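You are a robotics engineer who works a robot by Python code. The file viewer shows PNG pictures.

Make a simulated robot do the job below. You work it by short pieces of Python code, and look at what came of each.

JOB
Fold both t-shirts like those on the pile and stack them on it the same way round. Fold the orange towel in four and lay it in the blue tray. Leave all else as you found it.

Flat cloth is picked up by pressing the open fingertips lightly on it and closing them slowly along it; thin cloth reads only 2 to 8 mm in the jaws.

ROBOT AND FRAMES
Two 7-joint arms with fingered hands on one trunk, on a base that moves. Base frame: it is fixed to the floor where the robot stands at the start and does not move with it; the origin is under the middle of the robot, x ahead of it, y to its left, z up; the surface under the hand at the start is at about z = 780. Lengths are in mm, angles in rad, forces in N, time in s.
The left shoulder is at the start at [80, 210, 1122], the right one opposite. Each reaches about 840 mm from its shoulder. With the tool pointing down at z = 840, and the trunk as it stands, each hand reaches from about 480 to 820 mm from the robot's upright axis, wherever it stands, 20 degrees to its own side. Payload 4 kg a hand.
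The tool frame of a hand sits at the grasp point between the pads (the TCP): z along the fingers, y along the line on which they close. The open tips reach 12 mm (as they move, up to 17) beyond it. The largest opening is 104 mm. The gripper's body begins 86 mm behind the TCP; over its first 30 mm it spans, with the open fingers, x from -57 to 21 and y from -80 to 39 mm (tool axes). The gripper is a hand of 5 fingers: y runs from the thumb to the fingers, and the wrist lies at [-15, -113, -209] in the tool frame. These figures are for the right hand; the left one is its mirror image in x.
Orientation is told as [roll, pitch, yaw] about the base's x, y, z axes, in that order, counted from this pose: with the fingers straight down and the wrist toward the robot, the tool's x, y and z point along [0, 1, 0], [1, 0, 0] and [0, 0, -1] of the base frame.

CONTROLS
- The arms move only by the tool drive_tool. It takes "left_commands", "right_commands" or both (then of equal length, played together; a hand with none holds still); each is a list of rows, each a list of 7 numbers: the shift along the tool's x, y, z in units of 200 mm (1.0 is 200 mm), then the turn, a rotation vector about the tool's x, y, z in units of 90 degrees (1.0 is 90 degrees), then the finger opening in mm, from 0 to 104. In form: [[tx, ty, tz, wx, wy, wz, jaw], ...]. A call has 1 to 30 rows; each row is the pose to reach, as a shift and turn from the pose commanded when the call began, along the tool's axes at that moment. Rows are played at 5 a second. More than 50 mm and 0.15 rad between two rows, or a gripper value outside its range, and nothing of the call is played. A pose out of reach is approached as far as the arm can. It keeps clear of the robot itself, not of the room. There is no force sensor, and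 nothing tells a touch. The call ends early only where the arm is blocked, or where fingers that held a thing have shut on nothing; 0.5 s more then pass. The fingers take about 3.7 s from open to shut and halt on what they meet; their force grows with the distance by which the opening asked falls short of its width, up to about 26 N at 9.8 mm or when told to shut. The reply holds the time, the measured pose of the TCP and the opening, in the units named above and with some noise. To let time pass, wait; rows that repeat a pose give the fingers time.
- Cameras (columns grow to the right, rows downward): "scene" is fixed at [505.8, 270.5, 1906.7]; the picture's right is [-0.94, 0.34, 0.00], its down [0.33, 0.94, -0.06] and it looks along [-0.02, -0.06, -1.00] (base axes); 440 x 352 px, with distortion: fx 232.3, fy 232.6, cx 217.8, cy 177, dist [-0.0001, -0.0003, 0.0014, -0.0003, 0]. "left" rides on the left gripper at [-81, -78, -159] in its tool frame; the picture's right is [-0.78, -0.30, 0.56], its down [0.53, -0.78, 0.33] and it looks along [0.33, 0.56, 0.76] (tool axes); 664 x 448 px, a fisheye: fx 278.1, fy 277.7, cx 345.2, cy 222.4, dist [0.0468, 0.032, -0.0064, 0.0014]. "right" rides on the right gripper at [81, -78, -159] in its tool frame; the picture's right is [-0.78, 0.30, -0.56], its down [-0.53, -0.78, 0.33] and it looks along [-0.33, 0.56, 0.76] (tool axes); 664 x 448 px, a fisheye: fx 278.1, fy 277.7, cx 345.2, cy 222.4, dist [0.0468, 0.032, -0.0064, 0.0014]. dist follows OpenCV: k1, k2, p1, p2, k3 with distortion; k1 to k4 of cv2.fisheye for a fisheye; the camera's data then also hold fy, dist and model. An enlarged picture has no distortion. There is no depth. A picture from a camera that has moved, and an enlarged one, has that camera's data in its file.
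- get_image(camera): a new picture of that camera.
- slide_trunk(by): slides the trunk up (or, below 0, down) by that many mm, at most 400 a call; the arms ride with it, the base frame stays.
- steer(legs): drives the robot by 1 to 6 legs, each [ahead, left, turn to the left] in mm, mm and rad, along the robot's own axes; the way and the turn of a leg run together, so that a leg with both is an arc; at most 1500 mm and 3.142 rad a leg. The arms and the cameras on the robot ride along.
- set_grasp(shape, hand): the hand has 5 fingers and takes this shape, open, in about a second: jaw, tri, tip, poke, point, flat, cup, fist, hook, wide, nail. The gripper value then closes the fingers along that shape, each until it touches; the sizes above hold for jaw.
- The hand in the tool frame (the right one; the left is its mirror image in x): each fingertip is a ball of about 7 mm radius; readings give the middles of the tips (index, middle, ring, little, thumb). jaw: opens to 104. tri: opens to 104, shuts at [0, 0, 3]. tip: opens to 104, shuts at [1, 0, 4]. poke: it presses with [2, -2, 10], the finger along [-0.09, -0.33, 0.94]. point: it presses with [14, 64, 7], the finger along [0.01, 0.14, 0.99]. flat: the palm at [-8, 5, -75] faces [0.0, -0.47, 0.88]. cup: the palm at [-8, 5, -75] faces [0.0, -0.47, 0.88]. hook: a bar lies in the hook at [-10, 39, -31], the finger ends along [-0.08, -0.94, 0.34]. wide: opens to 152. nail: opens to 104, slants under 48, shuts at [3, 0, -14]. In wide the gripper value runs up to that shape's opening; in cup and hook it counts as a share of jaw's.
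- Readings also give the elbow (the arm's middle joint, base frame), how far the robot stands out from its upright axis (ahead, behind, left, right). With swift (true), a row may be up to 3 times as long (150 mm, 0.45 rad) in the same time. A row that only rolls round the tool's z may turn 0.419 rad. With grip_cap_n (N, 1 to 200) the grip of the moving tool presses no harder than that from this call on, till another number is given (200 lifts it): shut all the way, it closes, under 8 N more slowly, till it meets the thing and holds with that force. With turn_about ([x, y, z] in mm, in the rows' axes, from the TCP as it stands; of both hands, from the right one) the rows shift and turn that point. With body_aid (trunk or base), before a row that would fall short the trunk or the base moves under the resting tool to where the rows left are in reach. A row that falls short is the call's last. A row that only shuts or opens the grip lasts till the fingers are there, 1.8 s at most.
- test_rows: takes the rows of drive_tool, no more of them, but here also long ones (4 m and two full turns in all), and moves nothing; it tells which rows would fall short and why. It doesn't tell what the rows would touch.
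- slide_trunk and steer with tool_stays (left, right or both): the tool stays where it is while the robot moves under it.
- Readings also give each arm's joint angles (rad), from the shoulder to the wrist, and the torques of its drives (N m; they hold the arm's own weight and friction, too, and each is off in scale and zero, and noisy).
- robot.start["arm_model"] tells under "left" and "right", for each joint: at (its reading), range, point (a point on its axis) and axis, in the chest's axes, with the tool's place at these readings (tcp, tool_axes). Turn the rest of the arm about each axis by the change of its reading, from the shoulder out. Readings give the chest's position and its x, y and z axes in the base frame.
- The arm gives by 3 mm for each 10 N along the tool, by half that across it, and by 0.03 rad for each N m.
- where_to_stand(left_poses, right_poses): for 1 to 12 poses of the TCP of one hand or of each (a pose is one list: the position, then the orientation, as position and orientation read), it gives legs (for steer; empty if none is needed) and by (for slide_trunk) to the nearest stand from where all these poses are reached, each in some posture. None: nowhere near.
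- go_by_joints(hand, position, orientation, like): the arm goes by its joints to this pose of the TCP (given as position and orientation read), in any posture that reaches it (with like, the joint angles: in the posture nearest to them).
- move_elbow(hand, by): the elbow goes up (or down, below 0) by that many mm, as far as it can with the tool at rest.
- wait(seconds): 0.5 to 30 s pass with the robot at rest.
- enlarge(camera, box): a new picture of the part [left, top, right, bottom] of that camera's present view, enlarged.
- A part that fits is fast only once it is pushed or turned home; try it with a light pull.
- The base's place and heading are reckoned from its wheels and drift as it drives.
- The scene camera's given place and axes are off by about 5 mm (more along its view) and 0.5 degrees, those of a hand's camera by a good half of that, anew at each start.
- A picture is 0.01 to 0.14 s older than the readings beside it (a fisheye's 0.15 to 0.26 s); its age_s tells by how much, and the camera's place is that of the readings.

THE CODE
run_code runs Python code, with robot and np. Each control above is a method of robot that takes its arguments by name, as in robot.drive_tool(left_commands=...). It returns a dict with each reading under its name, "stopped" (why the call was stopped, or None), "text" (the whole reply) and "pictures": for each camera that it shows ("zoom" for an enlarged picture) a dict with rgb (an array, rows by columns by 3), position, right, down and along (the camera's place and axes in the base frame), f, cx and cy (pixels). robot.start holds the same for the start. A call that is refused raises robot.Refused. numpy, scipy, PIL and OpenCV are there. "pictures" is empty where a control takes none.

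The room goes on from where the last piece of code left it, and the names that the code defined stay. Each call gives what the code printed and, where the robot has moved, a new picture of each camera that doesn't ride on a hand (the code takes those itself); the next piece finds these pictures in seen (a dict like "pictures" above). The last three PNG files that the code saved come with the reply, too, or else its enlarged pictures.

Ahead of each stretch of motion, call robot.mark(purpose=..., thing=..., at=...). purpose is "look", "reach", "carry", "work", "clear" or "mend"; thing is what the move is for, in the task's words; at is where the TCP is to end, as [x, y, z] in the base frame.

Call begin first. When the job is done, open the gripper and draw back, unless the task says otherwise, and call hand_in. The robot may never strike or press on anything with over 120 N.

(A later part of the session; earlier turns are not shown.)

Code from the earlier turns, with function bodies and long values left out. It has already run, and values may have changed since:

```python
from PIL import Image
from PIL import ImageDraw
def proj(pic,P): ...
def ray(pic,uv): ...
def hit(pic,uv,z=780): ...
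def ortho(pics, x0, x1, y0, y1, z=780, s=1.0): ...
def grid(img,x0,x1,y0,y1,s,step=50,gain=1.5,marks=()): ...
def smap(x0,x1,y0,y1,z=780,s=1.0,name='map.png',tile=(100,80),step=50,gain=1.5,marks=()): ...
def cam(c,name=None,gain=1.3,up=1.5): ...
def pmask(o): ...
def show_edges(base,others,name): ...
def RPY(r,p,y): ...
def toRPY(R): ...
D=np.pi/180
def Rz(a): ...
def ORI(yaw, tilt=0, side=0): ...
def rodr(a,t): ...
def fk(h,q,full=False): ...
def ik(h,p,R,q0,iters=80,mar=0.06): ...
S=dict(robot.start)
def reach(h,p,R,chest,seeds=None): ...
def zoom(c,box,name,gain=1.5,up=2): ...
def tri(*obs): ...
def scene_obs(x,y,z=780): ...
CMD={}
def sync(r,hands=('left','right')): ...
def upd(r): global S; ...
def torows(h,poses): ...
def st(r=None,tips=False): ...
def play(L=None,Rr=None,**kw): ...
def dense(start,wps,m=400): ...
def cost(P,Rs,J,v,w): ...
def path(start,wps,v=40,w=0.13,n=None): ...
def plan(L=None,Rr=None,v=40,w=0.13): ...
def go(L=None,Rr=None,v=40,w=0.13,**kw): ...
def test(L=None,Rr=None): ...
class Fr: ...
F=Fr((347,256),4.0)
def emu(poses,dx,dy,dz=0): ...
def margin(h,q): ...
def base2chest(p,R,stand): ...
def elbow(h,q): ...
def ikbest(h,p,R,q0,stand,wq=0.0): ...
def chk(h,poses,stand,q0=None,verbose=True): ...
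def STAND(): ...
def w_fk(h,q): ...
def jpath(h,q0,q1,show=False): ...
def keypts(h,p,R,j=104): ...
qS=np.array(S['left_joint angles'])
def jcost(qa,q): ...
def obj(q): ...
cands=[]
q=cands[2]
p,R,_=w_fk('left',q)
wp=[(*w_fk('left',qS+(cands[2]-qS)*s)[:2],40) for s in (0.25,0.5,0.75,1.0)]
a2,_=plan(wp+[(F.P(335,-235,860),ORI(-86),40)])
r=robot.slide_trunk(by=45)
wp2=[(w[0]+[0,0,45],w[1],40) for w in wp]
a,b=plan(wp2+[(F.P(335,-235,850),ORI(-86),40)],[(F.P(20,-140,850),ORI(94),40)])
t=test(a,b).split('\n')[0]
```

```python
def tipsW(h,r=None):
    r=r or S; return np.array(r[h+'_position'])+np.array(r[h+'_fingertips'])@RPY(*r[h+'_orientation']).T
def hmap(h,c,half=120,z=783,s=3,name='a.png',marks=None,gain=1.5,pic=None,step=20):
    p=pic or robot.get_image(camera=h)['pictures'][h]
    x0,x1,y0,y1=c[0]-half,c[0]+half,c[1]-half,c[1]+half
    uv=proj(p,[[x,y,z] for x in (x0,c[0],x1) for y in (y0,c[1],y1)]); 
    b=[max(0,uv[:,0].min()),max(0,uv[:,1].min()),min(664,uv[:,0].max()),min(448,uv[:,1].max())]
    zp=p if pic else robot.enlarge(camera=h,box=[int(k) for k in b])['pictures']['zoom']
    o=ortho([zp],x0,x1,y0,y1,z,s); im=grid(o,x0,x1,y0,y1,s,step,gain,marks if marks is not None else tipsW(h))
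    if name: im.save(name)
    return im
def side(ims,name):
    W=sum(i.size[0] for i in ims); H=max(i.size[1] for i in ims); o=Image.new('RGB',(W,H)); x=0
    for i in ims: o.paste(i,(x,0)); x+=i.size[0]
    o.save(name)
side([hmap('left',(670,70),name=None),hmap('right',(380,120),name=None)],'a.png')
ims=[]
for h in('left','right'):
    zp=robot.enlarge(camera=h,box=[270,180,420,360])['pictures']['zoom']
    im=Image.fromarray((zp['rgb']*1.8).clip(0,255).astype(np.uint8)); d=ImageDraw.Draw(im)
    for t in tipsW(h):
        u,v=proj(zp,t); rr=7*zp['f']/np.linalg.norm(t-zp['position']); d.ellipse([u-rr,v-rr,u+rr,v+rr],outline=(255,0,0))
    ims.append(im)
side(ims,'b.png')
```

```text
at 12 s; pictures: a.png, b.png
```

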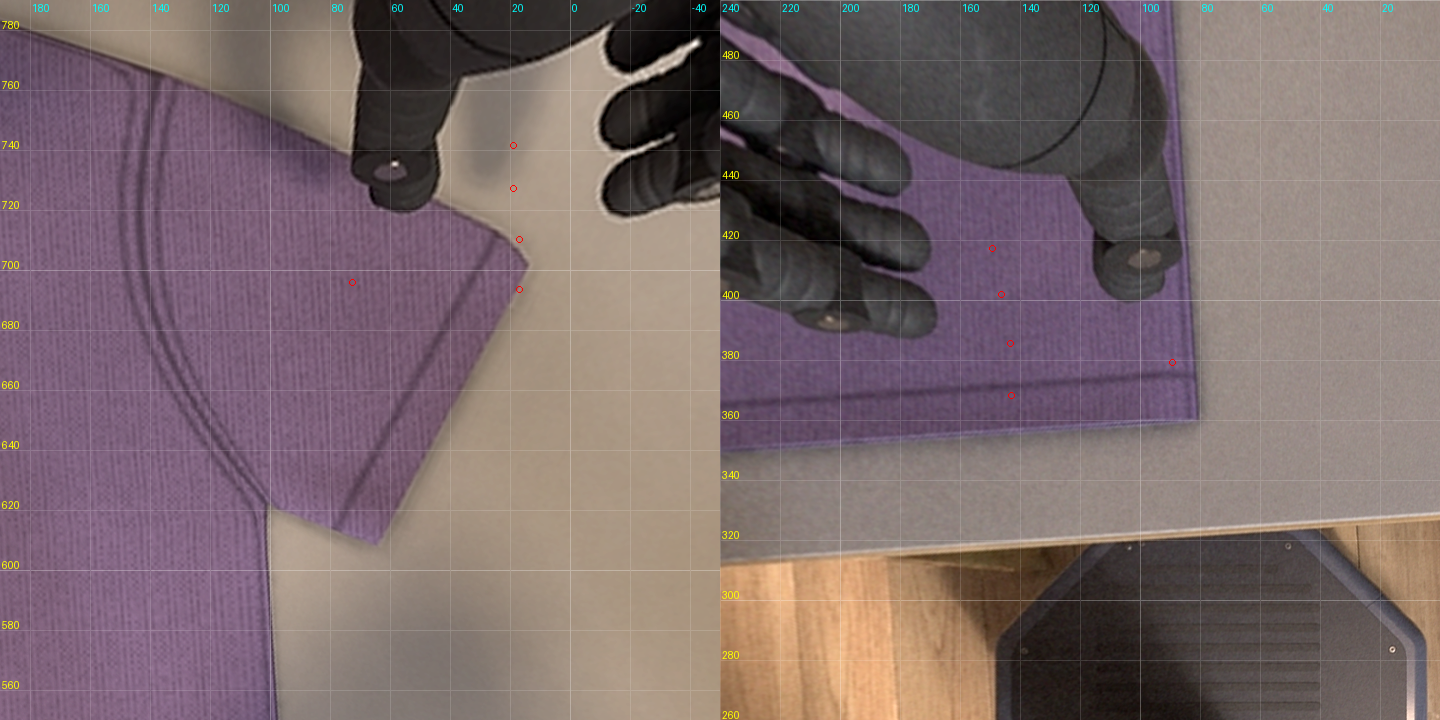

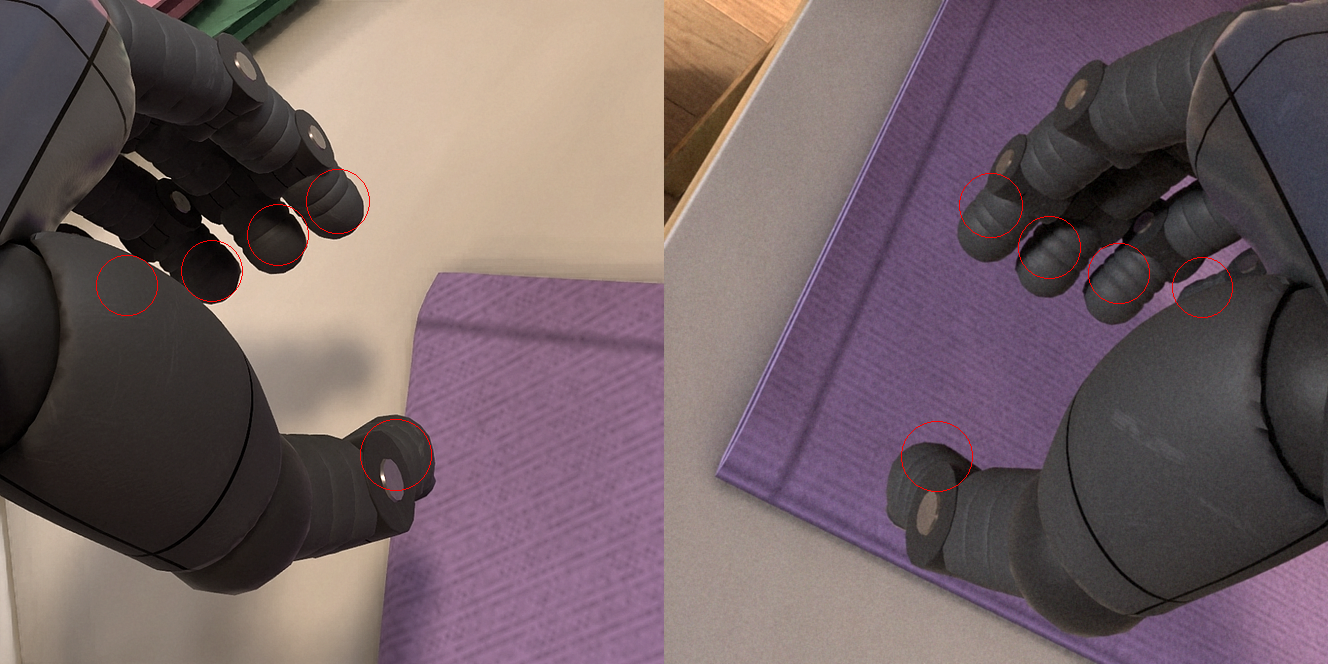

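```python
F=Fr((348.5,249.5),4.0)
CAMFIX={'right':(1.4,-4.5),'left':(0.3,-0.7)}
def fixcam(p,h):
    if h in CAMFIX and not p.get('fixed'):
        Rt=RPY(*S[h+'_orientation']); sx=1 if h=='right' else -1
        right=Rt@np.array([-0.78,0.30*sx,-0.56*sx]); down=Rt@np.array([-0.53*sx,-0.78,0.33])
        p['position']=np.array(p['position'])+CAMFIX[h][0]*right+CAMFIX[h][1]*down; p['fixed']=True
    return p
def hmap(h,c,half=120,z=783,s=3,name='a.png',marks=None,gain=1.5,step=20):
    p=fixcam(robot.get_image(camera=h)['pictures'][h],h)
    x0,x1,y0,y1=c[0]-half,c[0]+half,c[1]-half,c[1]+half
    uv=proj(p,[[x,y,z] for x in (x0,c[0],x1) for y in (y0,c[1],y1)]); uv=uv[uv[:,0]>-1e3]
    b=[max(0,uv[:,0].min()),max(0,uv[:,1].min()),min(664,uv[:,0].max()),min(448,uv[:,1].max())]
    zp=fixcam(robot.enlarge(camera=h,box=[int(k) for k in b])['pictures']['zoom'],h) if (b[2]-b[0]<420 and b[3]-b[1]<420) else p
    o=ortho([zp],x0,x1,y0,y1,z,s); im=grid(o,x0,x1,y0,y1,s,step,gain,marks if marks is not None else tipsW(h))
    if name: im.save(name)
    return im
def close_up(name='b.png',hands=('left','right'),gain=1.8,box=(230,150,460,400)):
    side([Image.fromarray((robot.enlarge(camera=h,box=list(box))['pictures']['zoom']['rgb']*gain).clip(0,255).astype(np.uint8)) for h in hands],name)
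def foldpath(Fm,u0,v0,z0,u1,v1,z1,hgt,yaw0,yaw1,t0,t1,n=14,jaw=0):
    out=[]
    for s in np.linspace(0,1,n+1)[1:]:
        th=np.pi*s; k=0.6*(1-np.cos(th))/2+0.4*s
        out.append((Fm.P(u0+(u1-u0)*k,v0+(v1-v0)*k,z0+(z1-z0)*k+hgt*np.sin(th)),ORI(yaw0+(yaw1-yaw0)*k,t0+(t1-t0)*k),jaw))
    return out
Lf=foldpath(F,328,-214,791,328,32,806,95,-86,-86,1.3,30); Rf=foldpath(F,22,-134,791,22,-48,803,38,94,94,1.3,-25)
print(test([(F.P(328,-228,791),ORI(-86),32)]+Lf,[(F.P(22,-148,791),ORI(94),32)]+Rf).split('\n')[0])
robot.mark(purpose='reach',thing='purple t-shirt',at=F.P(328,-228,791).round().tolist())
def rep():
    for h in('left','right'):
        print(h[0],'z',S[h+'_position'][2],'err',np.round(np.array(S[h+'_position'])-CMD[h][0],1),'g',S[h+'_grip_width'],'tipz',np.round(tipsW(h)[:,2],1),'tq',S[h+'_joint torques'])
go([(F.P(328,-228,797),ORI(-86,1.3),32)],[(F.P(22,-148,797),ORI(94,1.3),32)],v=20); rep()
for z in (793.5,791):
    go([(F.P(328,-228,z),ORI(-86,1.3),32)],[(F.P(22,-148,z),ORI(94,1.3),32)]); rep()
close_up()
```

```text
every row is in reach
l z 797.1 err [0.3 0.3 0.1] g 33.8 tipz [794.3 794.1 798.2 809.4 794.4] tq [-0.41, 14.78, -0.63, 4.77, 0.75, 0.23, 0.0]
r z 797.2 err [-0.7 -0.9  0.2] g 30.2 tipz [793.7 794.1 798.  809.7 792.5] tq [1.49, 2.67, 2.48, 5.92, 0.55, 0.52, 0.14]
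l z 793.9 err [ 0.6 -0.   0.4] g 33.8 tipz [791.1 790.9 795.  806.2 791.2] tq [0.02, 14.44, -0.64, 4.48, 0.73, 0.33, -0.01]
r z 794.0 err [-0.2 -0.5  0.5] g 30.2 tipz [790.5 790.9 794.8 806.5 789.3] tq [1.6, 3.83, 2.28, 5.31, 0.63, 0.68, 0.1]
l z 792.9 err [ 0.8 -0.2  1.9] g 34.1 tipz [790.1 789.9 792.9 805.6 790.2] tq [0.14, 13.7, -0.84, 3.46, 0.27, 0.38, -0.05]
r z 793.3 err [-0.4 -0.9  2.3] g 30.4 tipz [789.8 790.2 794.2 805.9 788.6] tq [0.72, 3.88, 2.12, 4.19, 0.24, 0.2, 0.15]
at 15 s; pictures: scene, b.png
```

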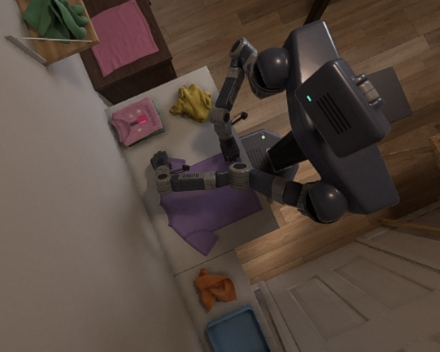

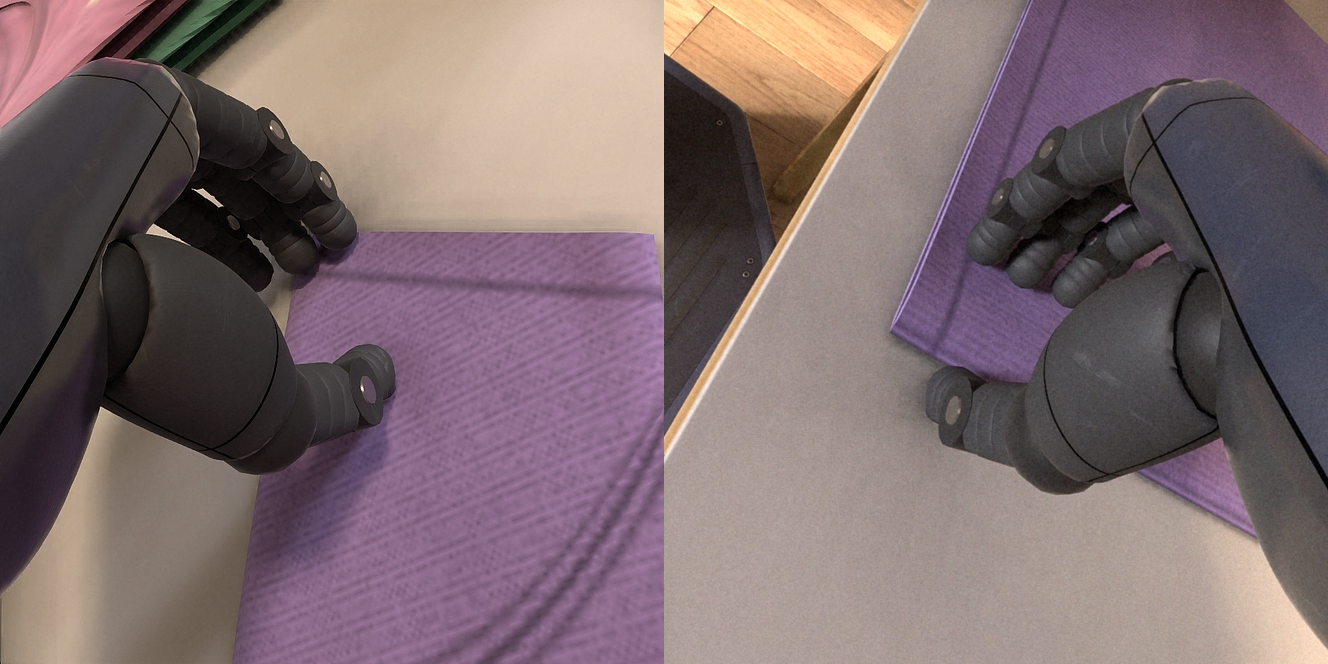

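```python
def closing(h,shift,j0=None,step=4,dz=0,hold=1):
    p,R,j=CMD[h]; j0=j0 or j; n=int(np.ceil(j0/step)); out=[]
    for i in range(1,n+1):
        f=i/n; g=min(1,f*j0/max(j0-4,1)); out.append((p+np.array(shift,float)*g+[0,0,dz*f],R,j0*(1-f)))
    return out+[out[-1]]*hold
robot.mark(purpose='work',thing='purple t-shirt',at=F.P(328,-214,792).round().tolist())
V3=np.r_[F.v,0]
play(closing('left',V3*14,dz=0.5),closing('right',V3*14,dz=0.5)); rep(); close_up()
```

```text
l z 792.6 err [0.2 0.2 1.1] g 2.6 tipz [788.9 792.  792.5 804.8 795.7] tq [-0.53, 12.94, -0.79, 4.07, 0.3, 0.47, -0.07]
r z 791.5 err [ 0.1 -1.   0. ] g 2.1 tipz [791.8 789.3 792.1 803.6 799.3] tq [1.61, 3.45, 2.16, 6.08, 0.53, 0.56, 0.19]
at 18 s; pictures: scene, b.png
```

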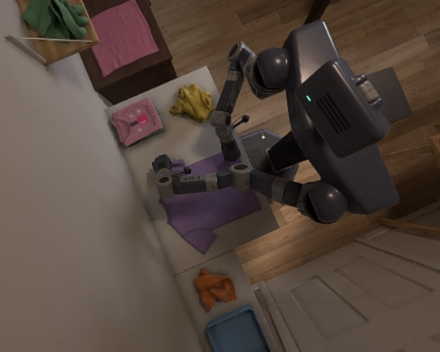

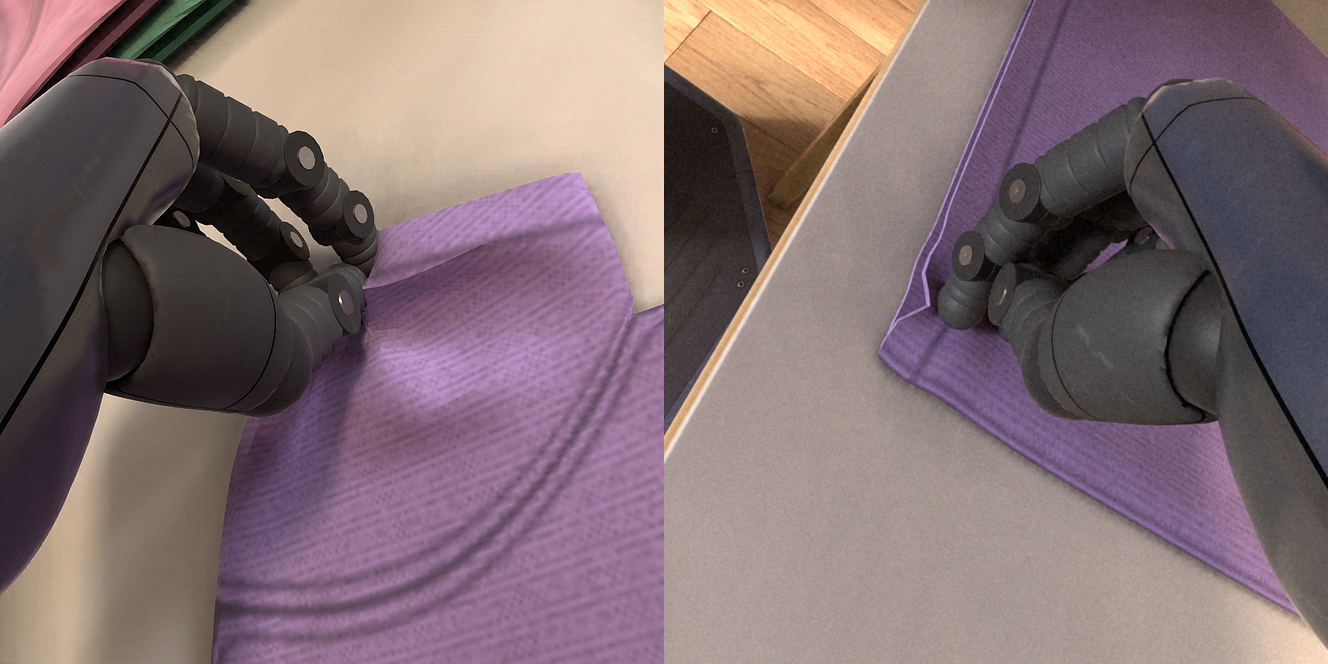

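```python
print(S['left_fingertips'],S['right_fingertips'])
robot.mark(purpose='work',thing='purple t-shirt',at=Lf[-1][0].round().tolist())
play(Lf[:2],Rf[:2]); rep(); close_up()
```

```text
[[-9.4, 7.5, 3.8], [11.1, 3.9, 0.7], [27.5, 4.0, 0.2], [43.6, 4.7, -12.1], [-0.7, 4.8, -3.0]] [[9.3, -3.0, -0.4], [-10.4, 3.6, 2.3], [-27.0, 3.7, -0.6], [-43.0, 5.9, -12.1], [1.3, 14.1, -7.5]]
STOPPED stopped in row 2 (left hand): the held thing left the tool; the commanded pose is now the measured one
l z 833.1 err [0. 0. 0.] g 0.0 tipz [830.2 830.8 833.4 845.1 838.6] tq [-0.03, 14.61, -1.66, 4.09, 0.74, 0.25, 0.06]
r z 808.9 err [0. 0. 0.] g 0.0 tipz [805.3 804.8 809.7 820.8 810.9] tq [1.57, 3.15, 2.12, 5.86, 0.38, 0.74, 0.17]
at 19 s; pictures: scene, b.png
```

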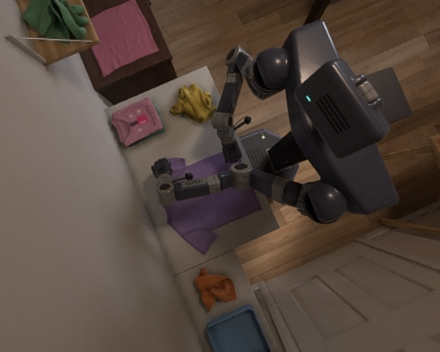

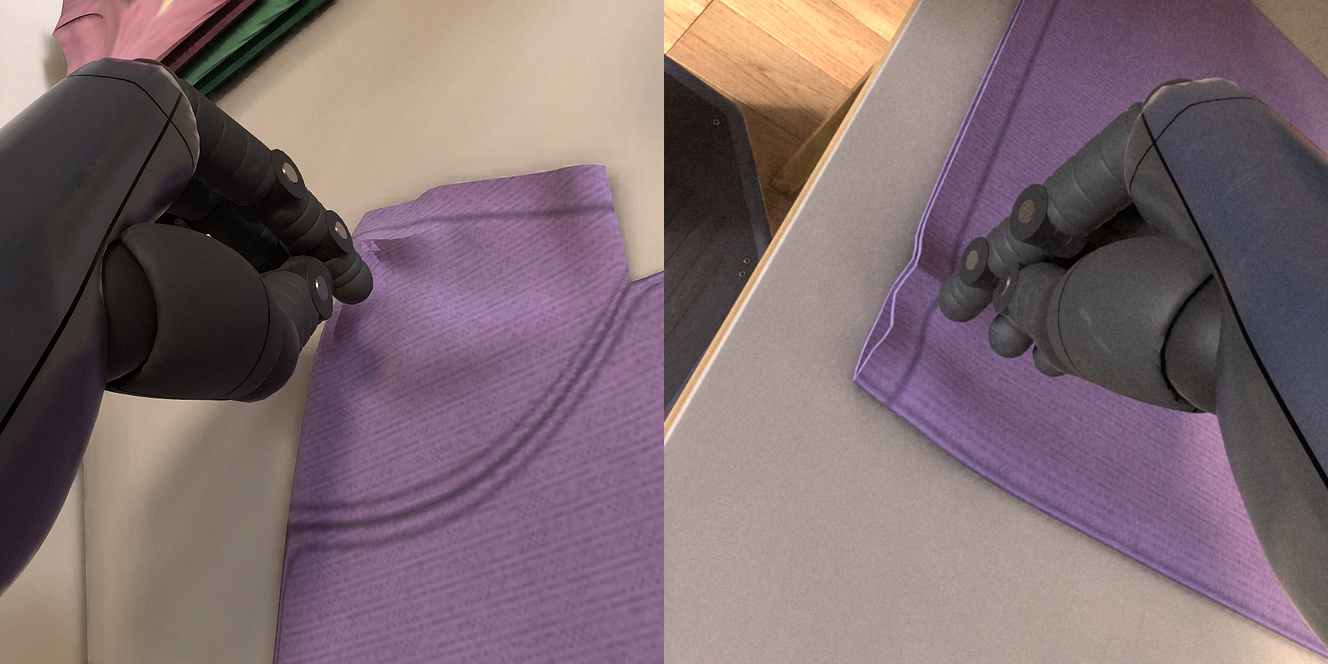

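```python
side([hmap('left',(670,80),name=None),hmap('right',(400,120),name=None)],'a.png')
Lg=[(F.P(335,-225,820),ORI(-108,1),56),(F.P(335,-225,791),ORI(-108,1),56)]+foldpath(F,335,-215,791,335,30,806,95,-108,-64,1,35)
def foldside(Fm,u0,v0,z0,u1,v1,z1,hgt,yaw0,yaw1,s0,s1,n=14,jaw=0,tilt=0):
    out=[]
    for s in np.linspace(0,1,n+1)[1:]:
        th=np.pi*s; k=0.6*(1-np.cos(th))/2+0.4*s
        out.append((Fm.P(u0+(u1-u0)*k,v0+(v1-v0)*k,z0+(z1-z0)*k+hgt*np.sin(th)),ORI(yaw0+(yaw1-yaw0)*k,tilt,s0+(s1-s0)*k),jaw))
    return out
for s1 in (-40,40):
    R=ORI(4,0,s1); print(s1,keypts('right',np.zeros(3),R,0).round())
for yaw in (4,30):
  Rg=[(F.P(45,-150,820),ORI(yaw,1),56),(F.P(45,-150,791),ORI(yaw,1),56)]+foldside(F,50,-150,791,50,-35,805,50,yaw,yaw,0,-45)
  print(yaw,test(Lg,Rg).split('\n')[0:2])
```

```text
-40 [[   7.    3.   -7.]
 [   8.  -10.    4.]
 [   8.  -21.   18.]
 [   8.  -20.   42.]
 [  -7.   -2.   -2.]
 [  38.   14.  103.]
 [  34.   74.   52.]
 [ -82.   25.  126.]
 [ -86.   85.   75.]
 [ -89.  158.   70.]
 [-121.  115.  170.]]
40 [[   6.    8.    1.]
 [   7.   -5.  -10.]
 [   8.  -21.  -18.]
 [  10.  -45.  -13.]
 [  -7.    1.   -2.]
 [  46.  -96.   29.]
 [  42.  -36.   79.]
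 [ -72. -124.   52.]
 [ -76.  -64.  102.]
 [ -75.  -45.  174.]
 [-103. -153.  150.]]
4 ['every row is in reach', 'left fingertips at the last pose, as now bent (base frame): [[676.0, 293.0, 805.0], [693.0, 302.0, 804.0], [706.0, 312.0, 808.0], [718.0, 324.0, 819.0], [677.0, 317.0, 796.0]]']
30 ['right hand would fall short: row 2 (row 2: joint 3 at its end (1 is at the shoulder); short by 6.0 mm and 0.0 rad; another posture of the arm reaches the last pose; with body_aid the robot looks for a place from which the rows are in reach)', 'left fingertips at the last pose, as now bent (base frame): [[676.0, 293.0, 805.0], [693.0, 302.0, 804.0], [706.0, 312.0, 808.0], [718.0, 324.0, 819.0], [677.0, 317.0, 796.0]]']
at 21 s; pictures: scene, a.png
```

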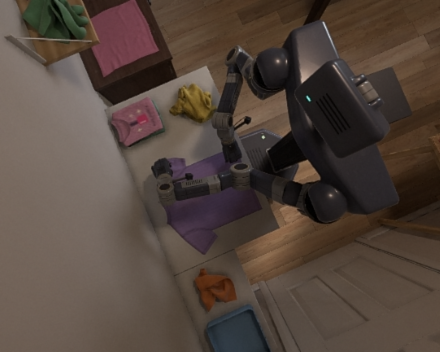

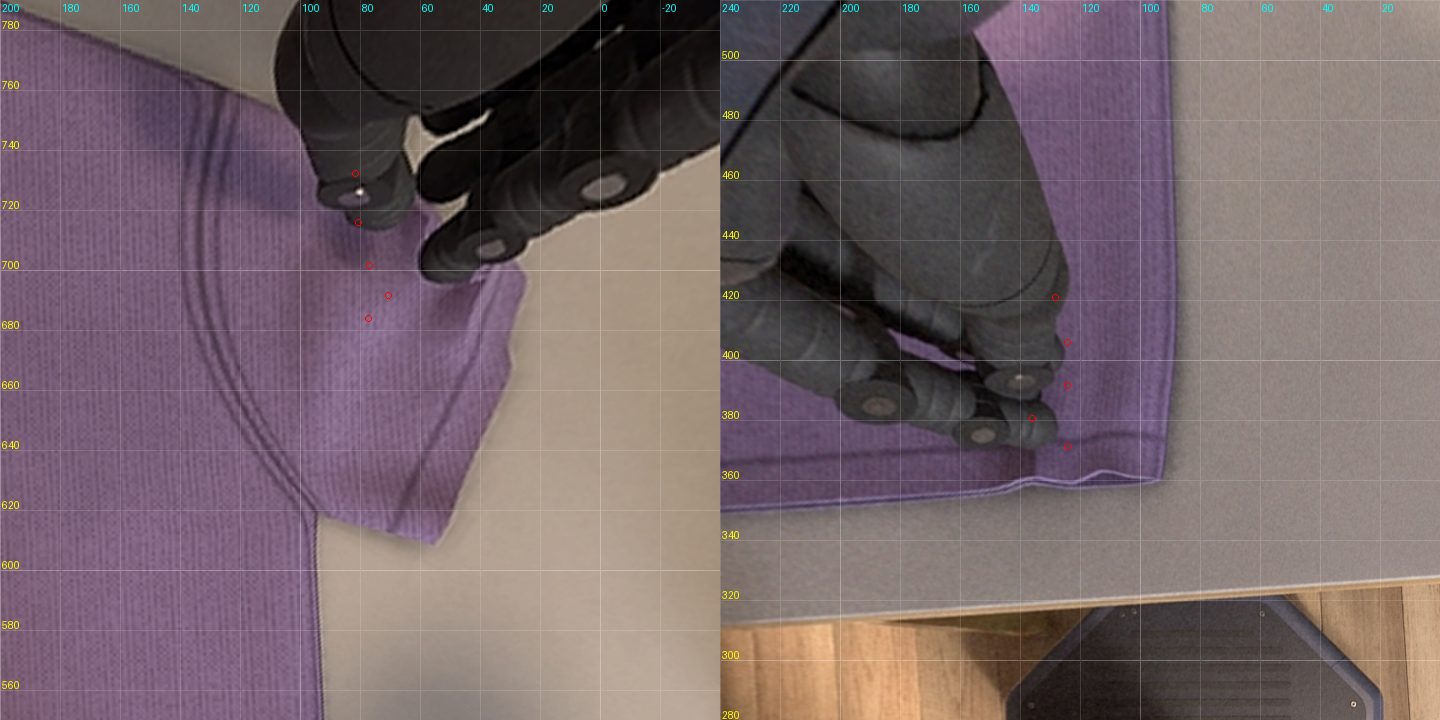

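```python
robot.mark(purpose='mend',thing='purple t-shirt',at=[707,67,791])
PL=np.array([707,67,791.]); PR=np.array([403,103,791.])
a,b=plan([(PL+[0,0,30],ORI(-112,1),56),(PL+[0,0,8],ORI(-112,1),56)],[(PR+[-10,10,30],ORI(40,1),48),(PR+[0,0,22],ORI(5,1),56),(PR+[0,0,8],ORI(1,1),56)])
a+=[(PL+[0,0,3],ORI(-112,1),56),(PL,ORI(-112,1),56)]; b+=[(PR+[0,0,3],ORI(1,1),56),(PR,ORI(1,1),56)]
t=test(a,b).split('\n')[0]; print(t)
if t.startswith('every'):
    play(a,b); rep(); st(); close_up('a.png')
```

```text
left hand would fall short: row 13, 14, 15 (row 13: joint 4 at its end (1 is at the shoulder); short by 10.0 mm and 0.0 rad; the last pose is in reach with the trunk moved by -50.0 mm; with body_aid the robot looks for a place from which the rows are in reach)
at 21 s; pictures: scene
```

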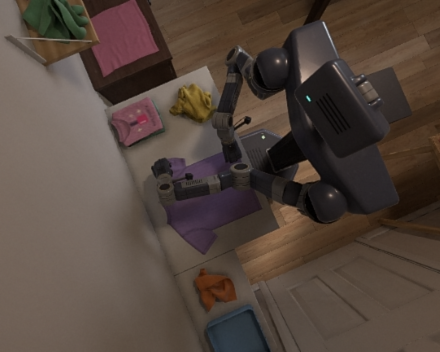

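```python
PL=np.array([703,68,791.]); YL=-103
a,b=plan([(PL+[0,0,30],ORI(YL,1),56),(PL+[0,0,8],ORI(YL,1),56)],[(PR+[-10,10,30],ORI(40,1),48),(PR+[0,0,22],ORI(5,1),56),(PR+[0,0,8],ORI(1,1),56)])
a+=[(PL+[0,0,3],ORI(YL,1),56),(PL,ORI(YL,1),56)]; b+=[(PR+[0,0,3],ORI(1,1),56),(PR,ORI(1,1),56)]
t=test(a,b).split('\n')[0]; print(t)
if t.startswith('every'):
    play(a,b); rep(); st(); close_up('a.png')
```

```text
every row is in reach
l z 793.2 err [ 0.2 -0.6  2.2] g 55.6 tipz [790.  789.4 794.1 805.5 789.9] tq [-0.84, 13.61, 0.04, 2.93, 0.31, 0.14, 0.0]
r z 793.5 err [0.  0.6 2.5] g 55.1 tipz [790.5 790.1 793.3 805.8 790. ] tq [1.42, 3.95, 1.58, 4.23, -0.3, 0.12, 0.04]
left [703.2  67.4 793.2] rpy [-1.000e-01 -1.000e+00 -1.029e+02] grip 55.6 err [ 0.2 -0.6  2.2] q [-0.51  1.14  0.61  0.35  0.12 -1.41 -1.59] elb [ 454.  260. 1026.]
right [403.  103.6 793.5] rpy [ 0.3 -0.9  1. ] grip 55.1 err [0.  0.6 2.5] q [ 1.02  0.73 -2.56  2.31 -0.29 -1.71  1.61] elb [ 332. -207.  955.]
t 24.5 base [151.2, 190.1, 0.001] chest [150.8, 188.0, 1167.1] stopped None
at 25 s; pictures: scene, a.png
```

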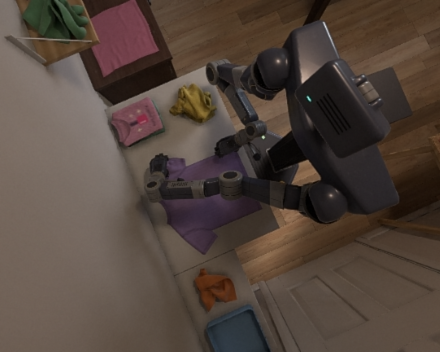

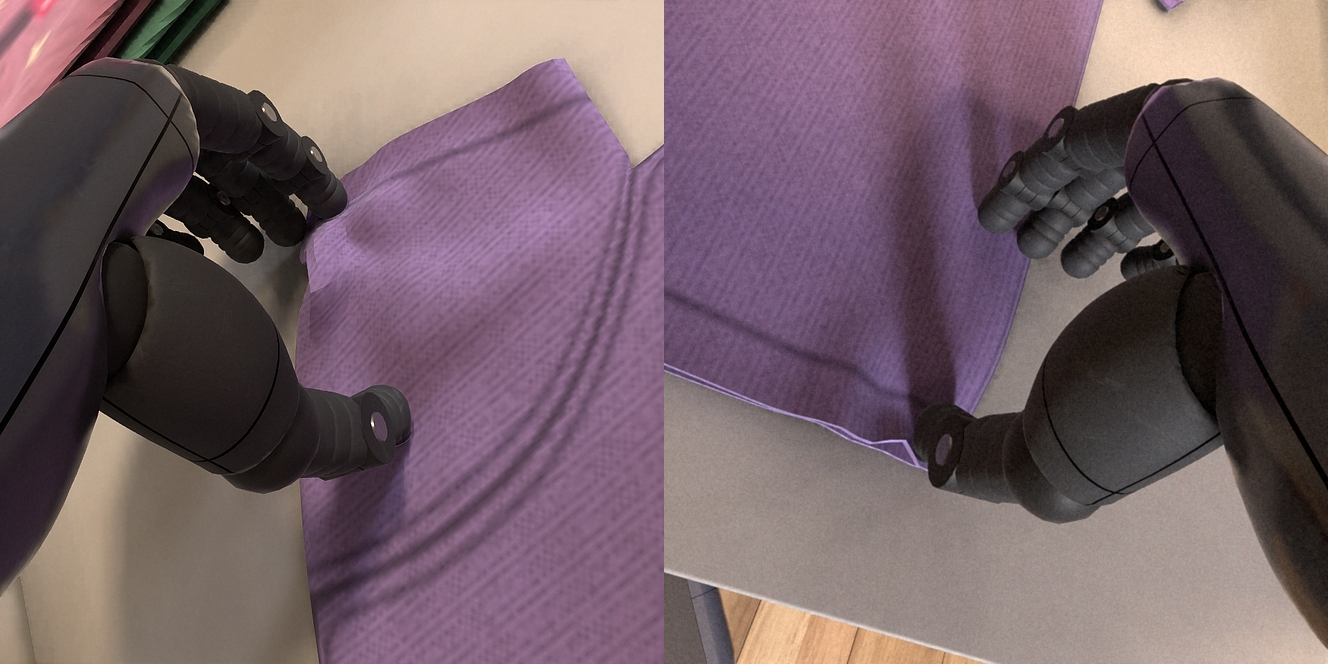

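```python
robot.mark(purpose='work',thing='purple t-shirt',at=[708,90,791])
dl=-np.array([np.cos(YL*D),np.sin(YL*D),0])
play(closing('left',dl*22),closing('right',[12,0,0]),grip_cap_n=8); rep(); print(S['left_fingertips'],S['right_fingertips']); close_up('a.png')
```

```text
l z 792.6 err [ 0.2 -0.9  1.6] g 10.7 tipz [789.9 789.9 793.1 804.6 791. ] tq [0.34, 13.34, -0.31, 3.32, -0.03, 0.01, -0.07]
r z 792.3 err [ 0.4 -0.4  1.3] g 12.0 tipz [789.3 789.4 793.2 804.4 791.9] tq [1.1, 3.71, 1.65, 5.03, -0.47, -0.09, 0.09]
[[-5.8, 12.2, 3.0], [11.3, 10.5, 2.9], [26.5, 6.9, -0.4], [42.3, 9.1, -11.9], [-1.4, -7.7, 1.4]] [[6.0, 11.0, 3.2], [-10.7, 11.8, 3.1], [-26.7, 8.1, -0.9], [-41.9, 11.0, -12.1], [1.0, -5.5, 0.3]]
at 29 s; pictures: scene, a.png
```

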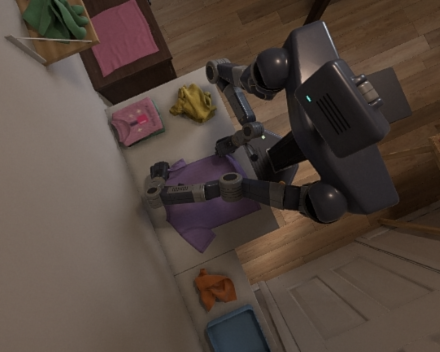

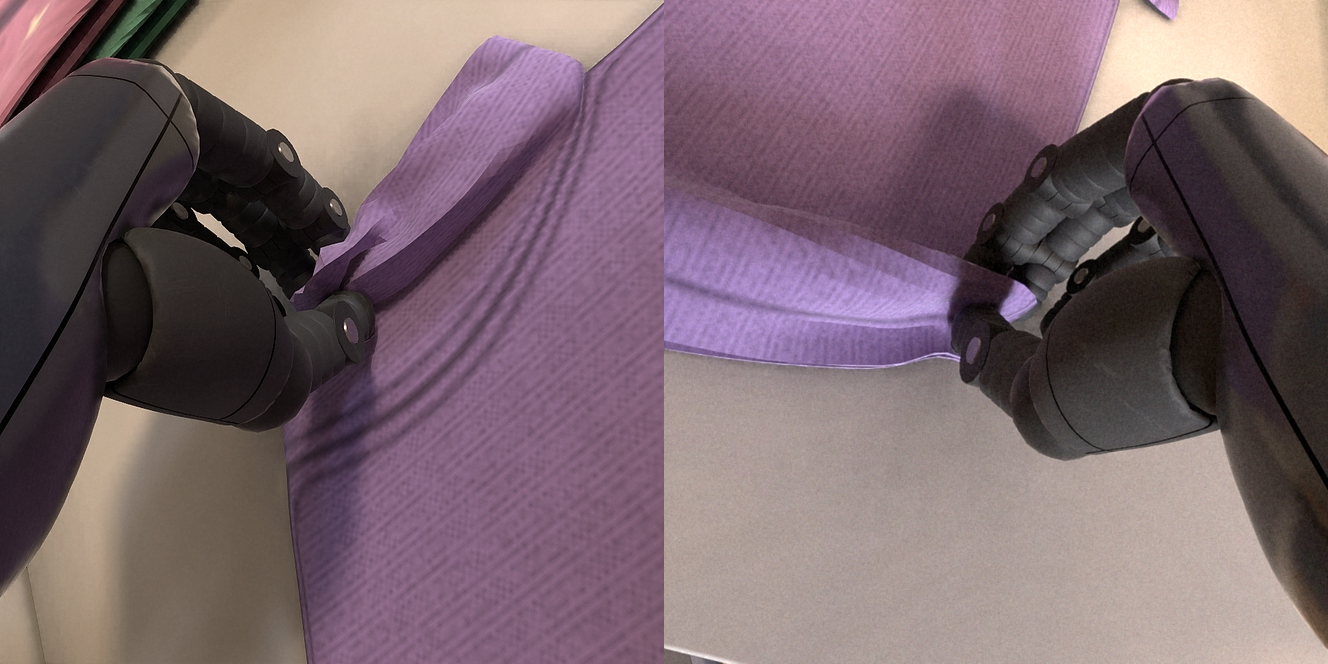

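```python
OFF=np.array([6.,-9.,0])   # robot frame = scene frame + OFF
_smap0=smap
def smap(x0,x1,y0,y1,z=783,s=1.0,name='map.png',tile=(100,80),step=50,gain=1.5,marks=()):
    sp=robot.start['pictures']['scene']
    c=proj(sp,[[x-OFF[0],y-OFF[1],z] for x in(x0,x1) for y in (y0,y1)])
    u0,v0=np.maximum(c.min(0)-3,0); u1,v1=np.minimum(c.max(0)+3,[440,352])
    pics=[]; tw,th=tile
    nu=max(1,int(np.ceil((u1-u0-8)/(tw-8)))); nv=max(1,int(np.ceil((v1-v0-8)/(th-8))))
    for a in np.linspace(u0,max(u0,u1-tw),nu):
        for b in np.linspace(v0,max(v0,v1-th),nv):
            a2=min(a,440-tw); b2=min(b,352-th)
            p=robot.enlarge(camera='scene',box=[int(a2),int(b2),int(a2)+tw,int(b2)+th])['pictures']['zoom']
            p['position']=np.array(p['position'])+OFF; pics.append(p)
    o=ortho(pics,x0,x1,y0,y1,z,s); grid(o,x0,x1,y0,y1,s,step,gain,marks).save(name)
    return o,pics
o,_=smap(290,860,-40,580,s=1.6)
pr=cam('right','r.png'); pl=cam('left','l.png')
Lf=foldpath(F,348,-185,792,345,2,808,80,-103,-69,1,35); Rf=foldside(F,56,-151,792,45,-32,806,52,1,8,0,-45)
print(F.uv(CMD['left'][0]),F.uv(CMD['right'][0]),test(Lf,Rf).split('\n')[0])
```

```text
[ 347.4 -184.7] [  56.1 -150.8] every row is in reach
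at 29 s; pictures: scene, map.png, r.png, l.png
```

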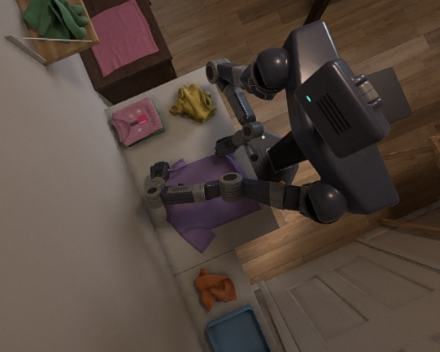

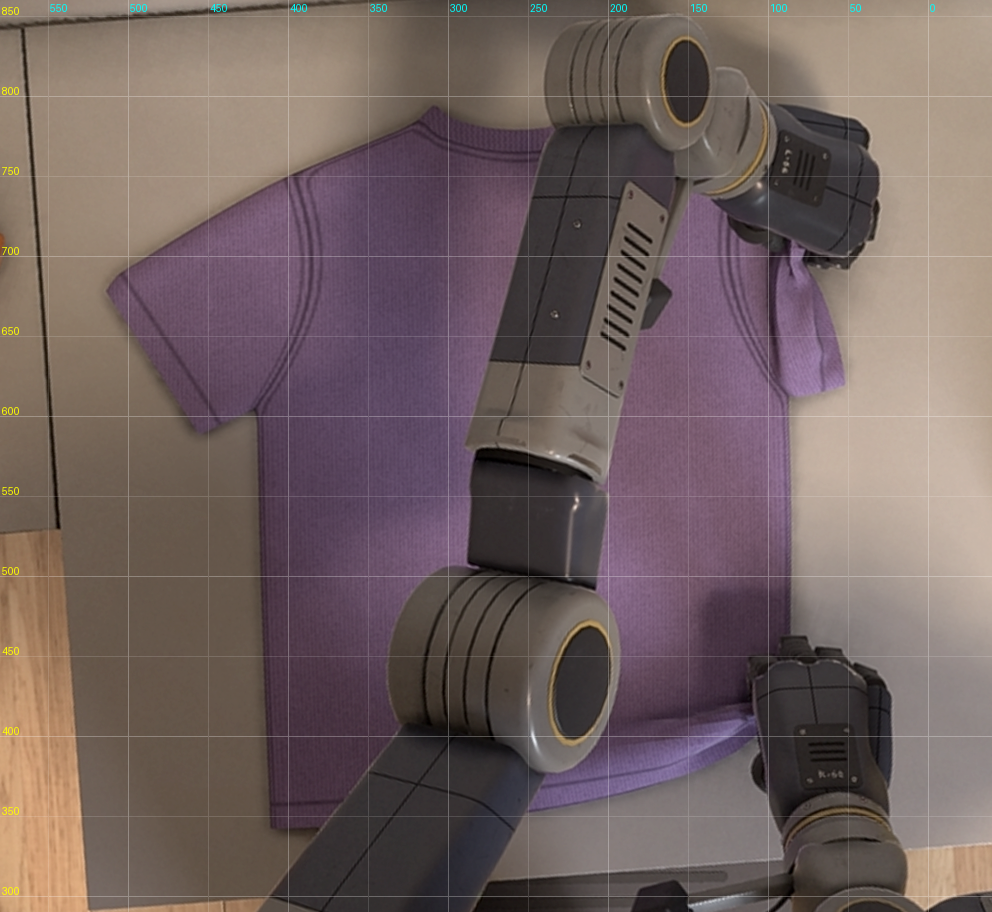

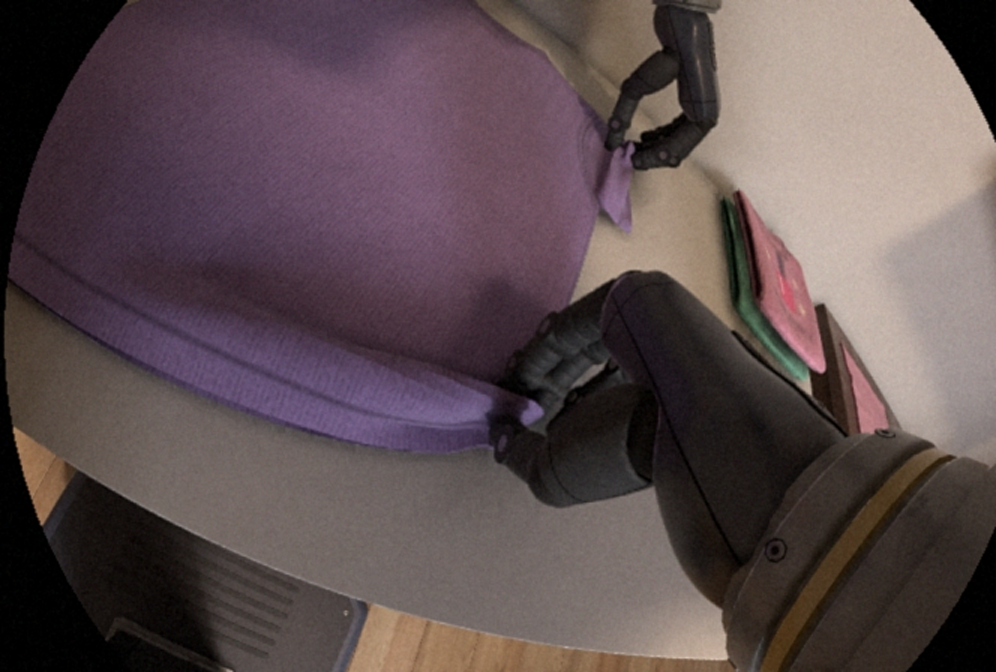

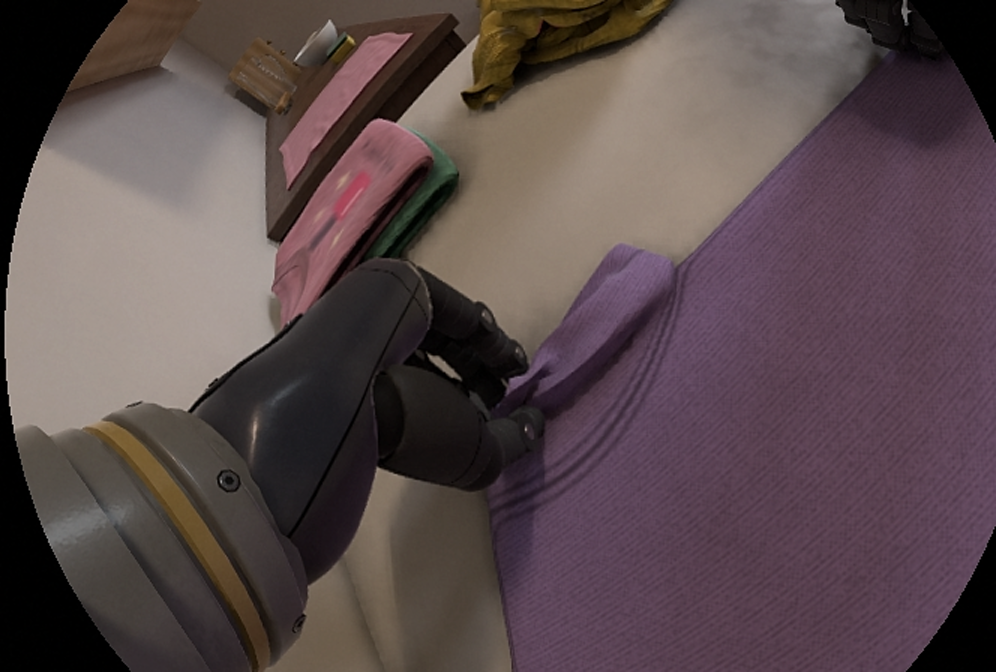

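```python
F=Fr((349,247),1.5)
print(F.uv(CMD['left'][0]),F.uv(CMD['right'][0]))
Lf=foldpath(F,355,-166,792,350,5,808,88,-103,-74,1,35,n=16); Rf=foldside(F,62,-145,792,42,-30,808,62,1,3,0,-45,n=16)
robot.mark(purpose='work',thing='purple t-shirt',at=Lf[-1][0].round().tolist())
play(Lf[:9],Rf[:9]); rep()
pr=cam('right','r.png'); pl=cam('left','l.png')
```

```text
[ 354.7 -166.9] [  62.2 -145.7]
l z 887.5 err [ 0.3  0.7 -0.1] g 10.4 tipz [888.  888.5 890.3 901.8 883.4] tq [-0.08, 14.18, -1.86, 3.65, 0.98, 0.24, 0.02]
r z 862.6 err [0.2 0.5 0.5] g 5.2 tipz [855.9 865.5 874.7 891.8 860.2] tq [1.31, 9.9, 3.42, 1.64, -0.23, -0.58, 0.21]
at 33 s; pictures: scene, r.png, l.png
```

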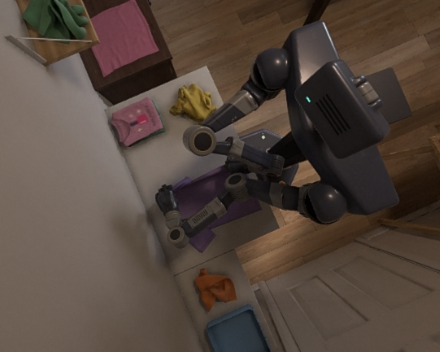

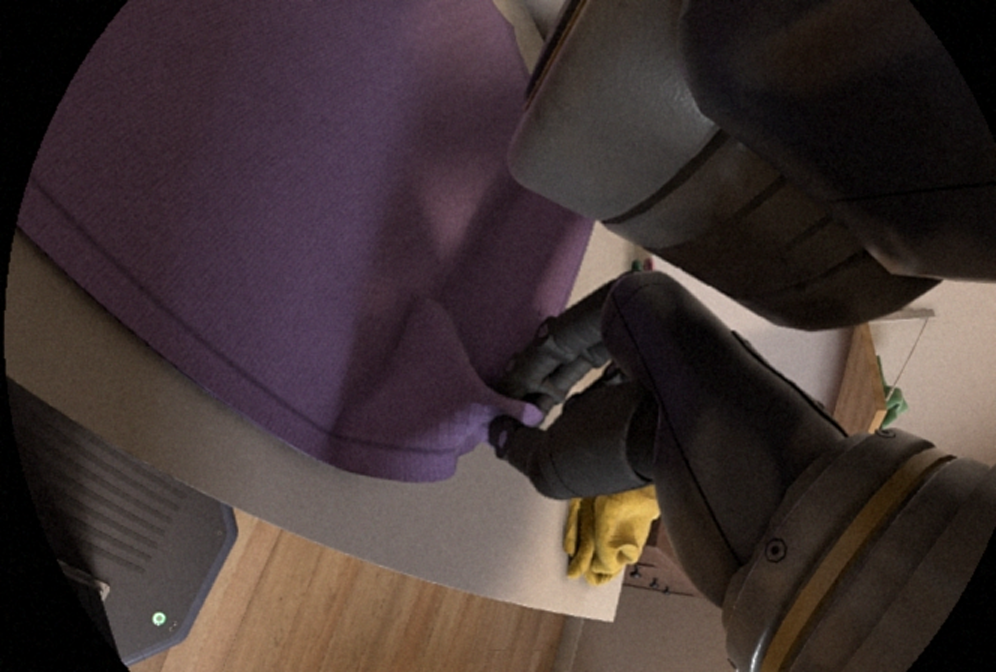

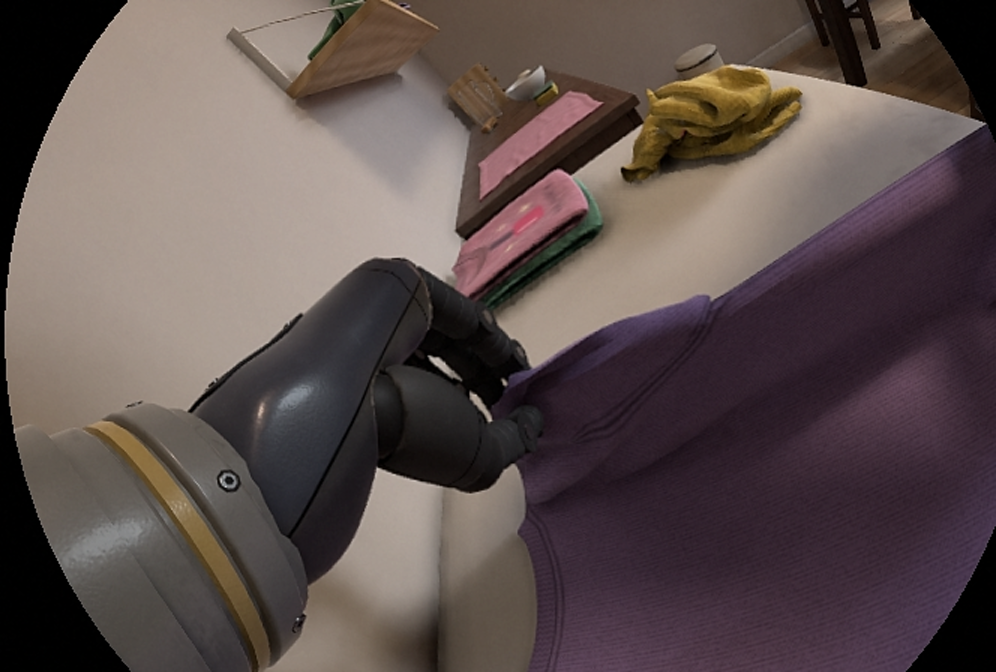

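```python
st()
t=test(Lf[9:],Rf[9:]).split('\n')[0]; print(t)
if t.startswith('every'):
    play(Lf[9:],Rf[9:]); rep(); st()
    pr=cam('right','r.png',1.8); pl=cam('left','l.png',1.8); o,_=smap(290,860,-40,580,s=1.6)
```

```text
left [703.  190.7 887.5] rpy [ -0.1 -21.  -86. ] grip 10.4 err [ 0.3  0.7 -0.1] q [-0.49  0.92  0.88  1.1   0.36 -1.85 -1.54] elb [426. 277. 976.]
right [401.6 170.9 862.6] rpy [-26.1   0.1   2.1] grip 5.2 err [0.2 0.5 0.5] q [-0.44  1.6  -2.06  1.99  1.26 -1.88  2.29] elb [ 507.   93. 1187.]
t 32.7 base [151.2, 190.1, 0.001] chest [152.2, 188.6, 1167.2] stopped None
every row is in reach
l z 807.7 err [-0.2  2.2 -0.3] g 10.4 tipz [811.2 811.4 812.  822.7 802.1] tq [-0.26, 10.94, 0.86, 5.69, 1.08, 0.34, 0.03]
r z 807.8 err [ 0.1  1.4 -0.2] g 5.2 tipz [800.5 814.2 827.4 846.2 805.3] tq [0.06, 12.16, 3.48, 0.62, -0.01, -0.77, 0.12]
left [698.5 263.4 807.7] rpy [  0.  -35.1 -74.1] grip 10.4 err [-0.2  2.2 -0.3] q [ 0.16  0.52  0.01  1.05  1.25 -1.47 -1.54] elb [357. 420. 897.]
right [391.9 219.5 807.8] rpy [-45.1  -0.1   2.9] grip 5.2 err [ 0.1  1.4 -0.2] q [-0.83  1.48 -2.23  1.44  1.44 -1.87  2.01] elb [ 443.  190. 1152.]
t 36.0 base [151.2, 190.1, 0.001] chest [151.6, 190.2, 1167.9] stopped None
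at 36 s; pictures: scene, r.png, l.png, map.png
```

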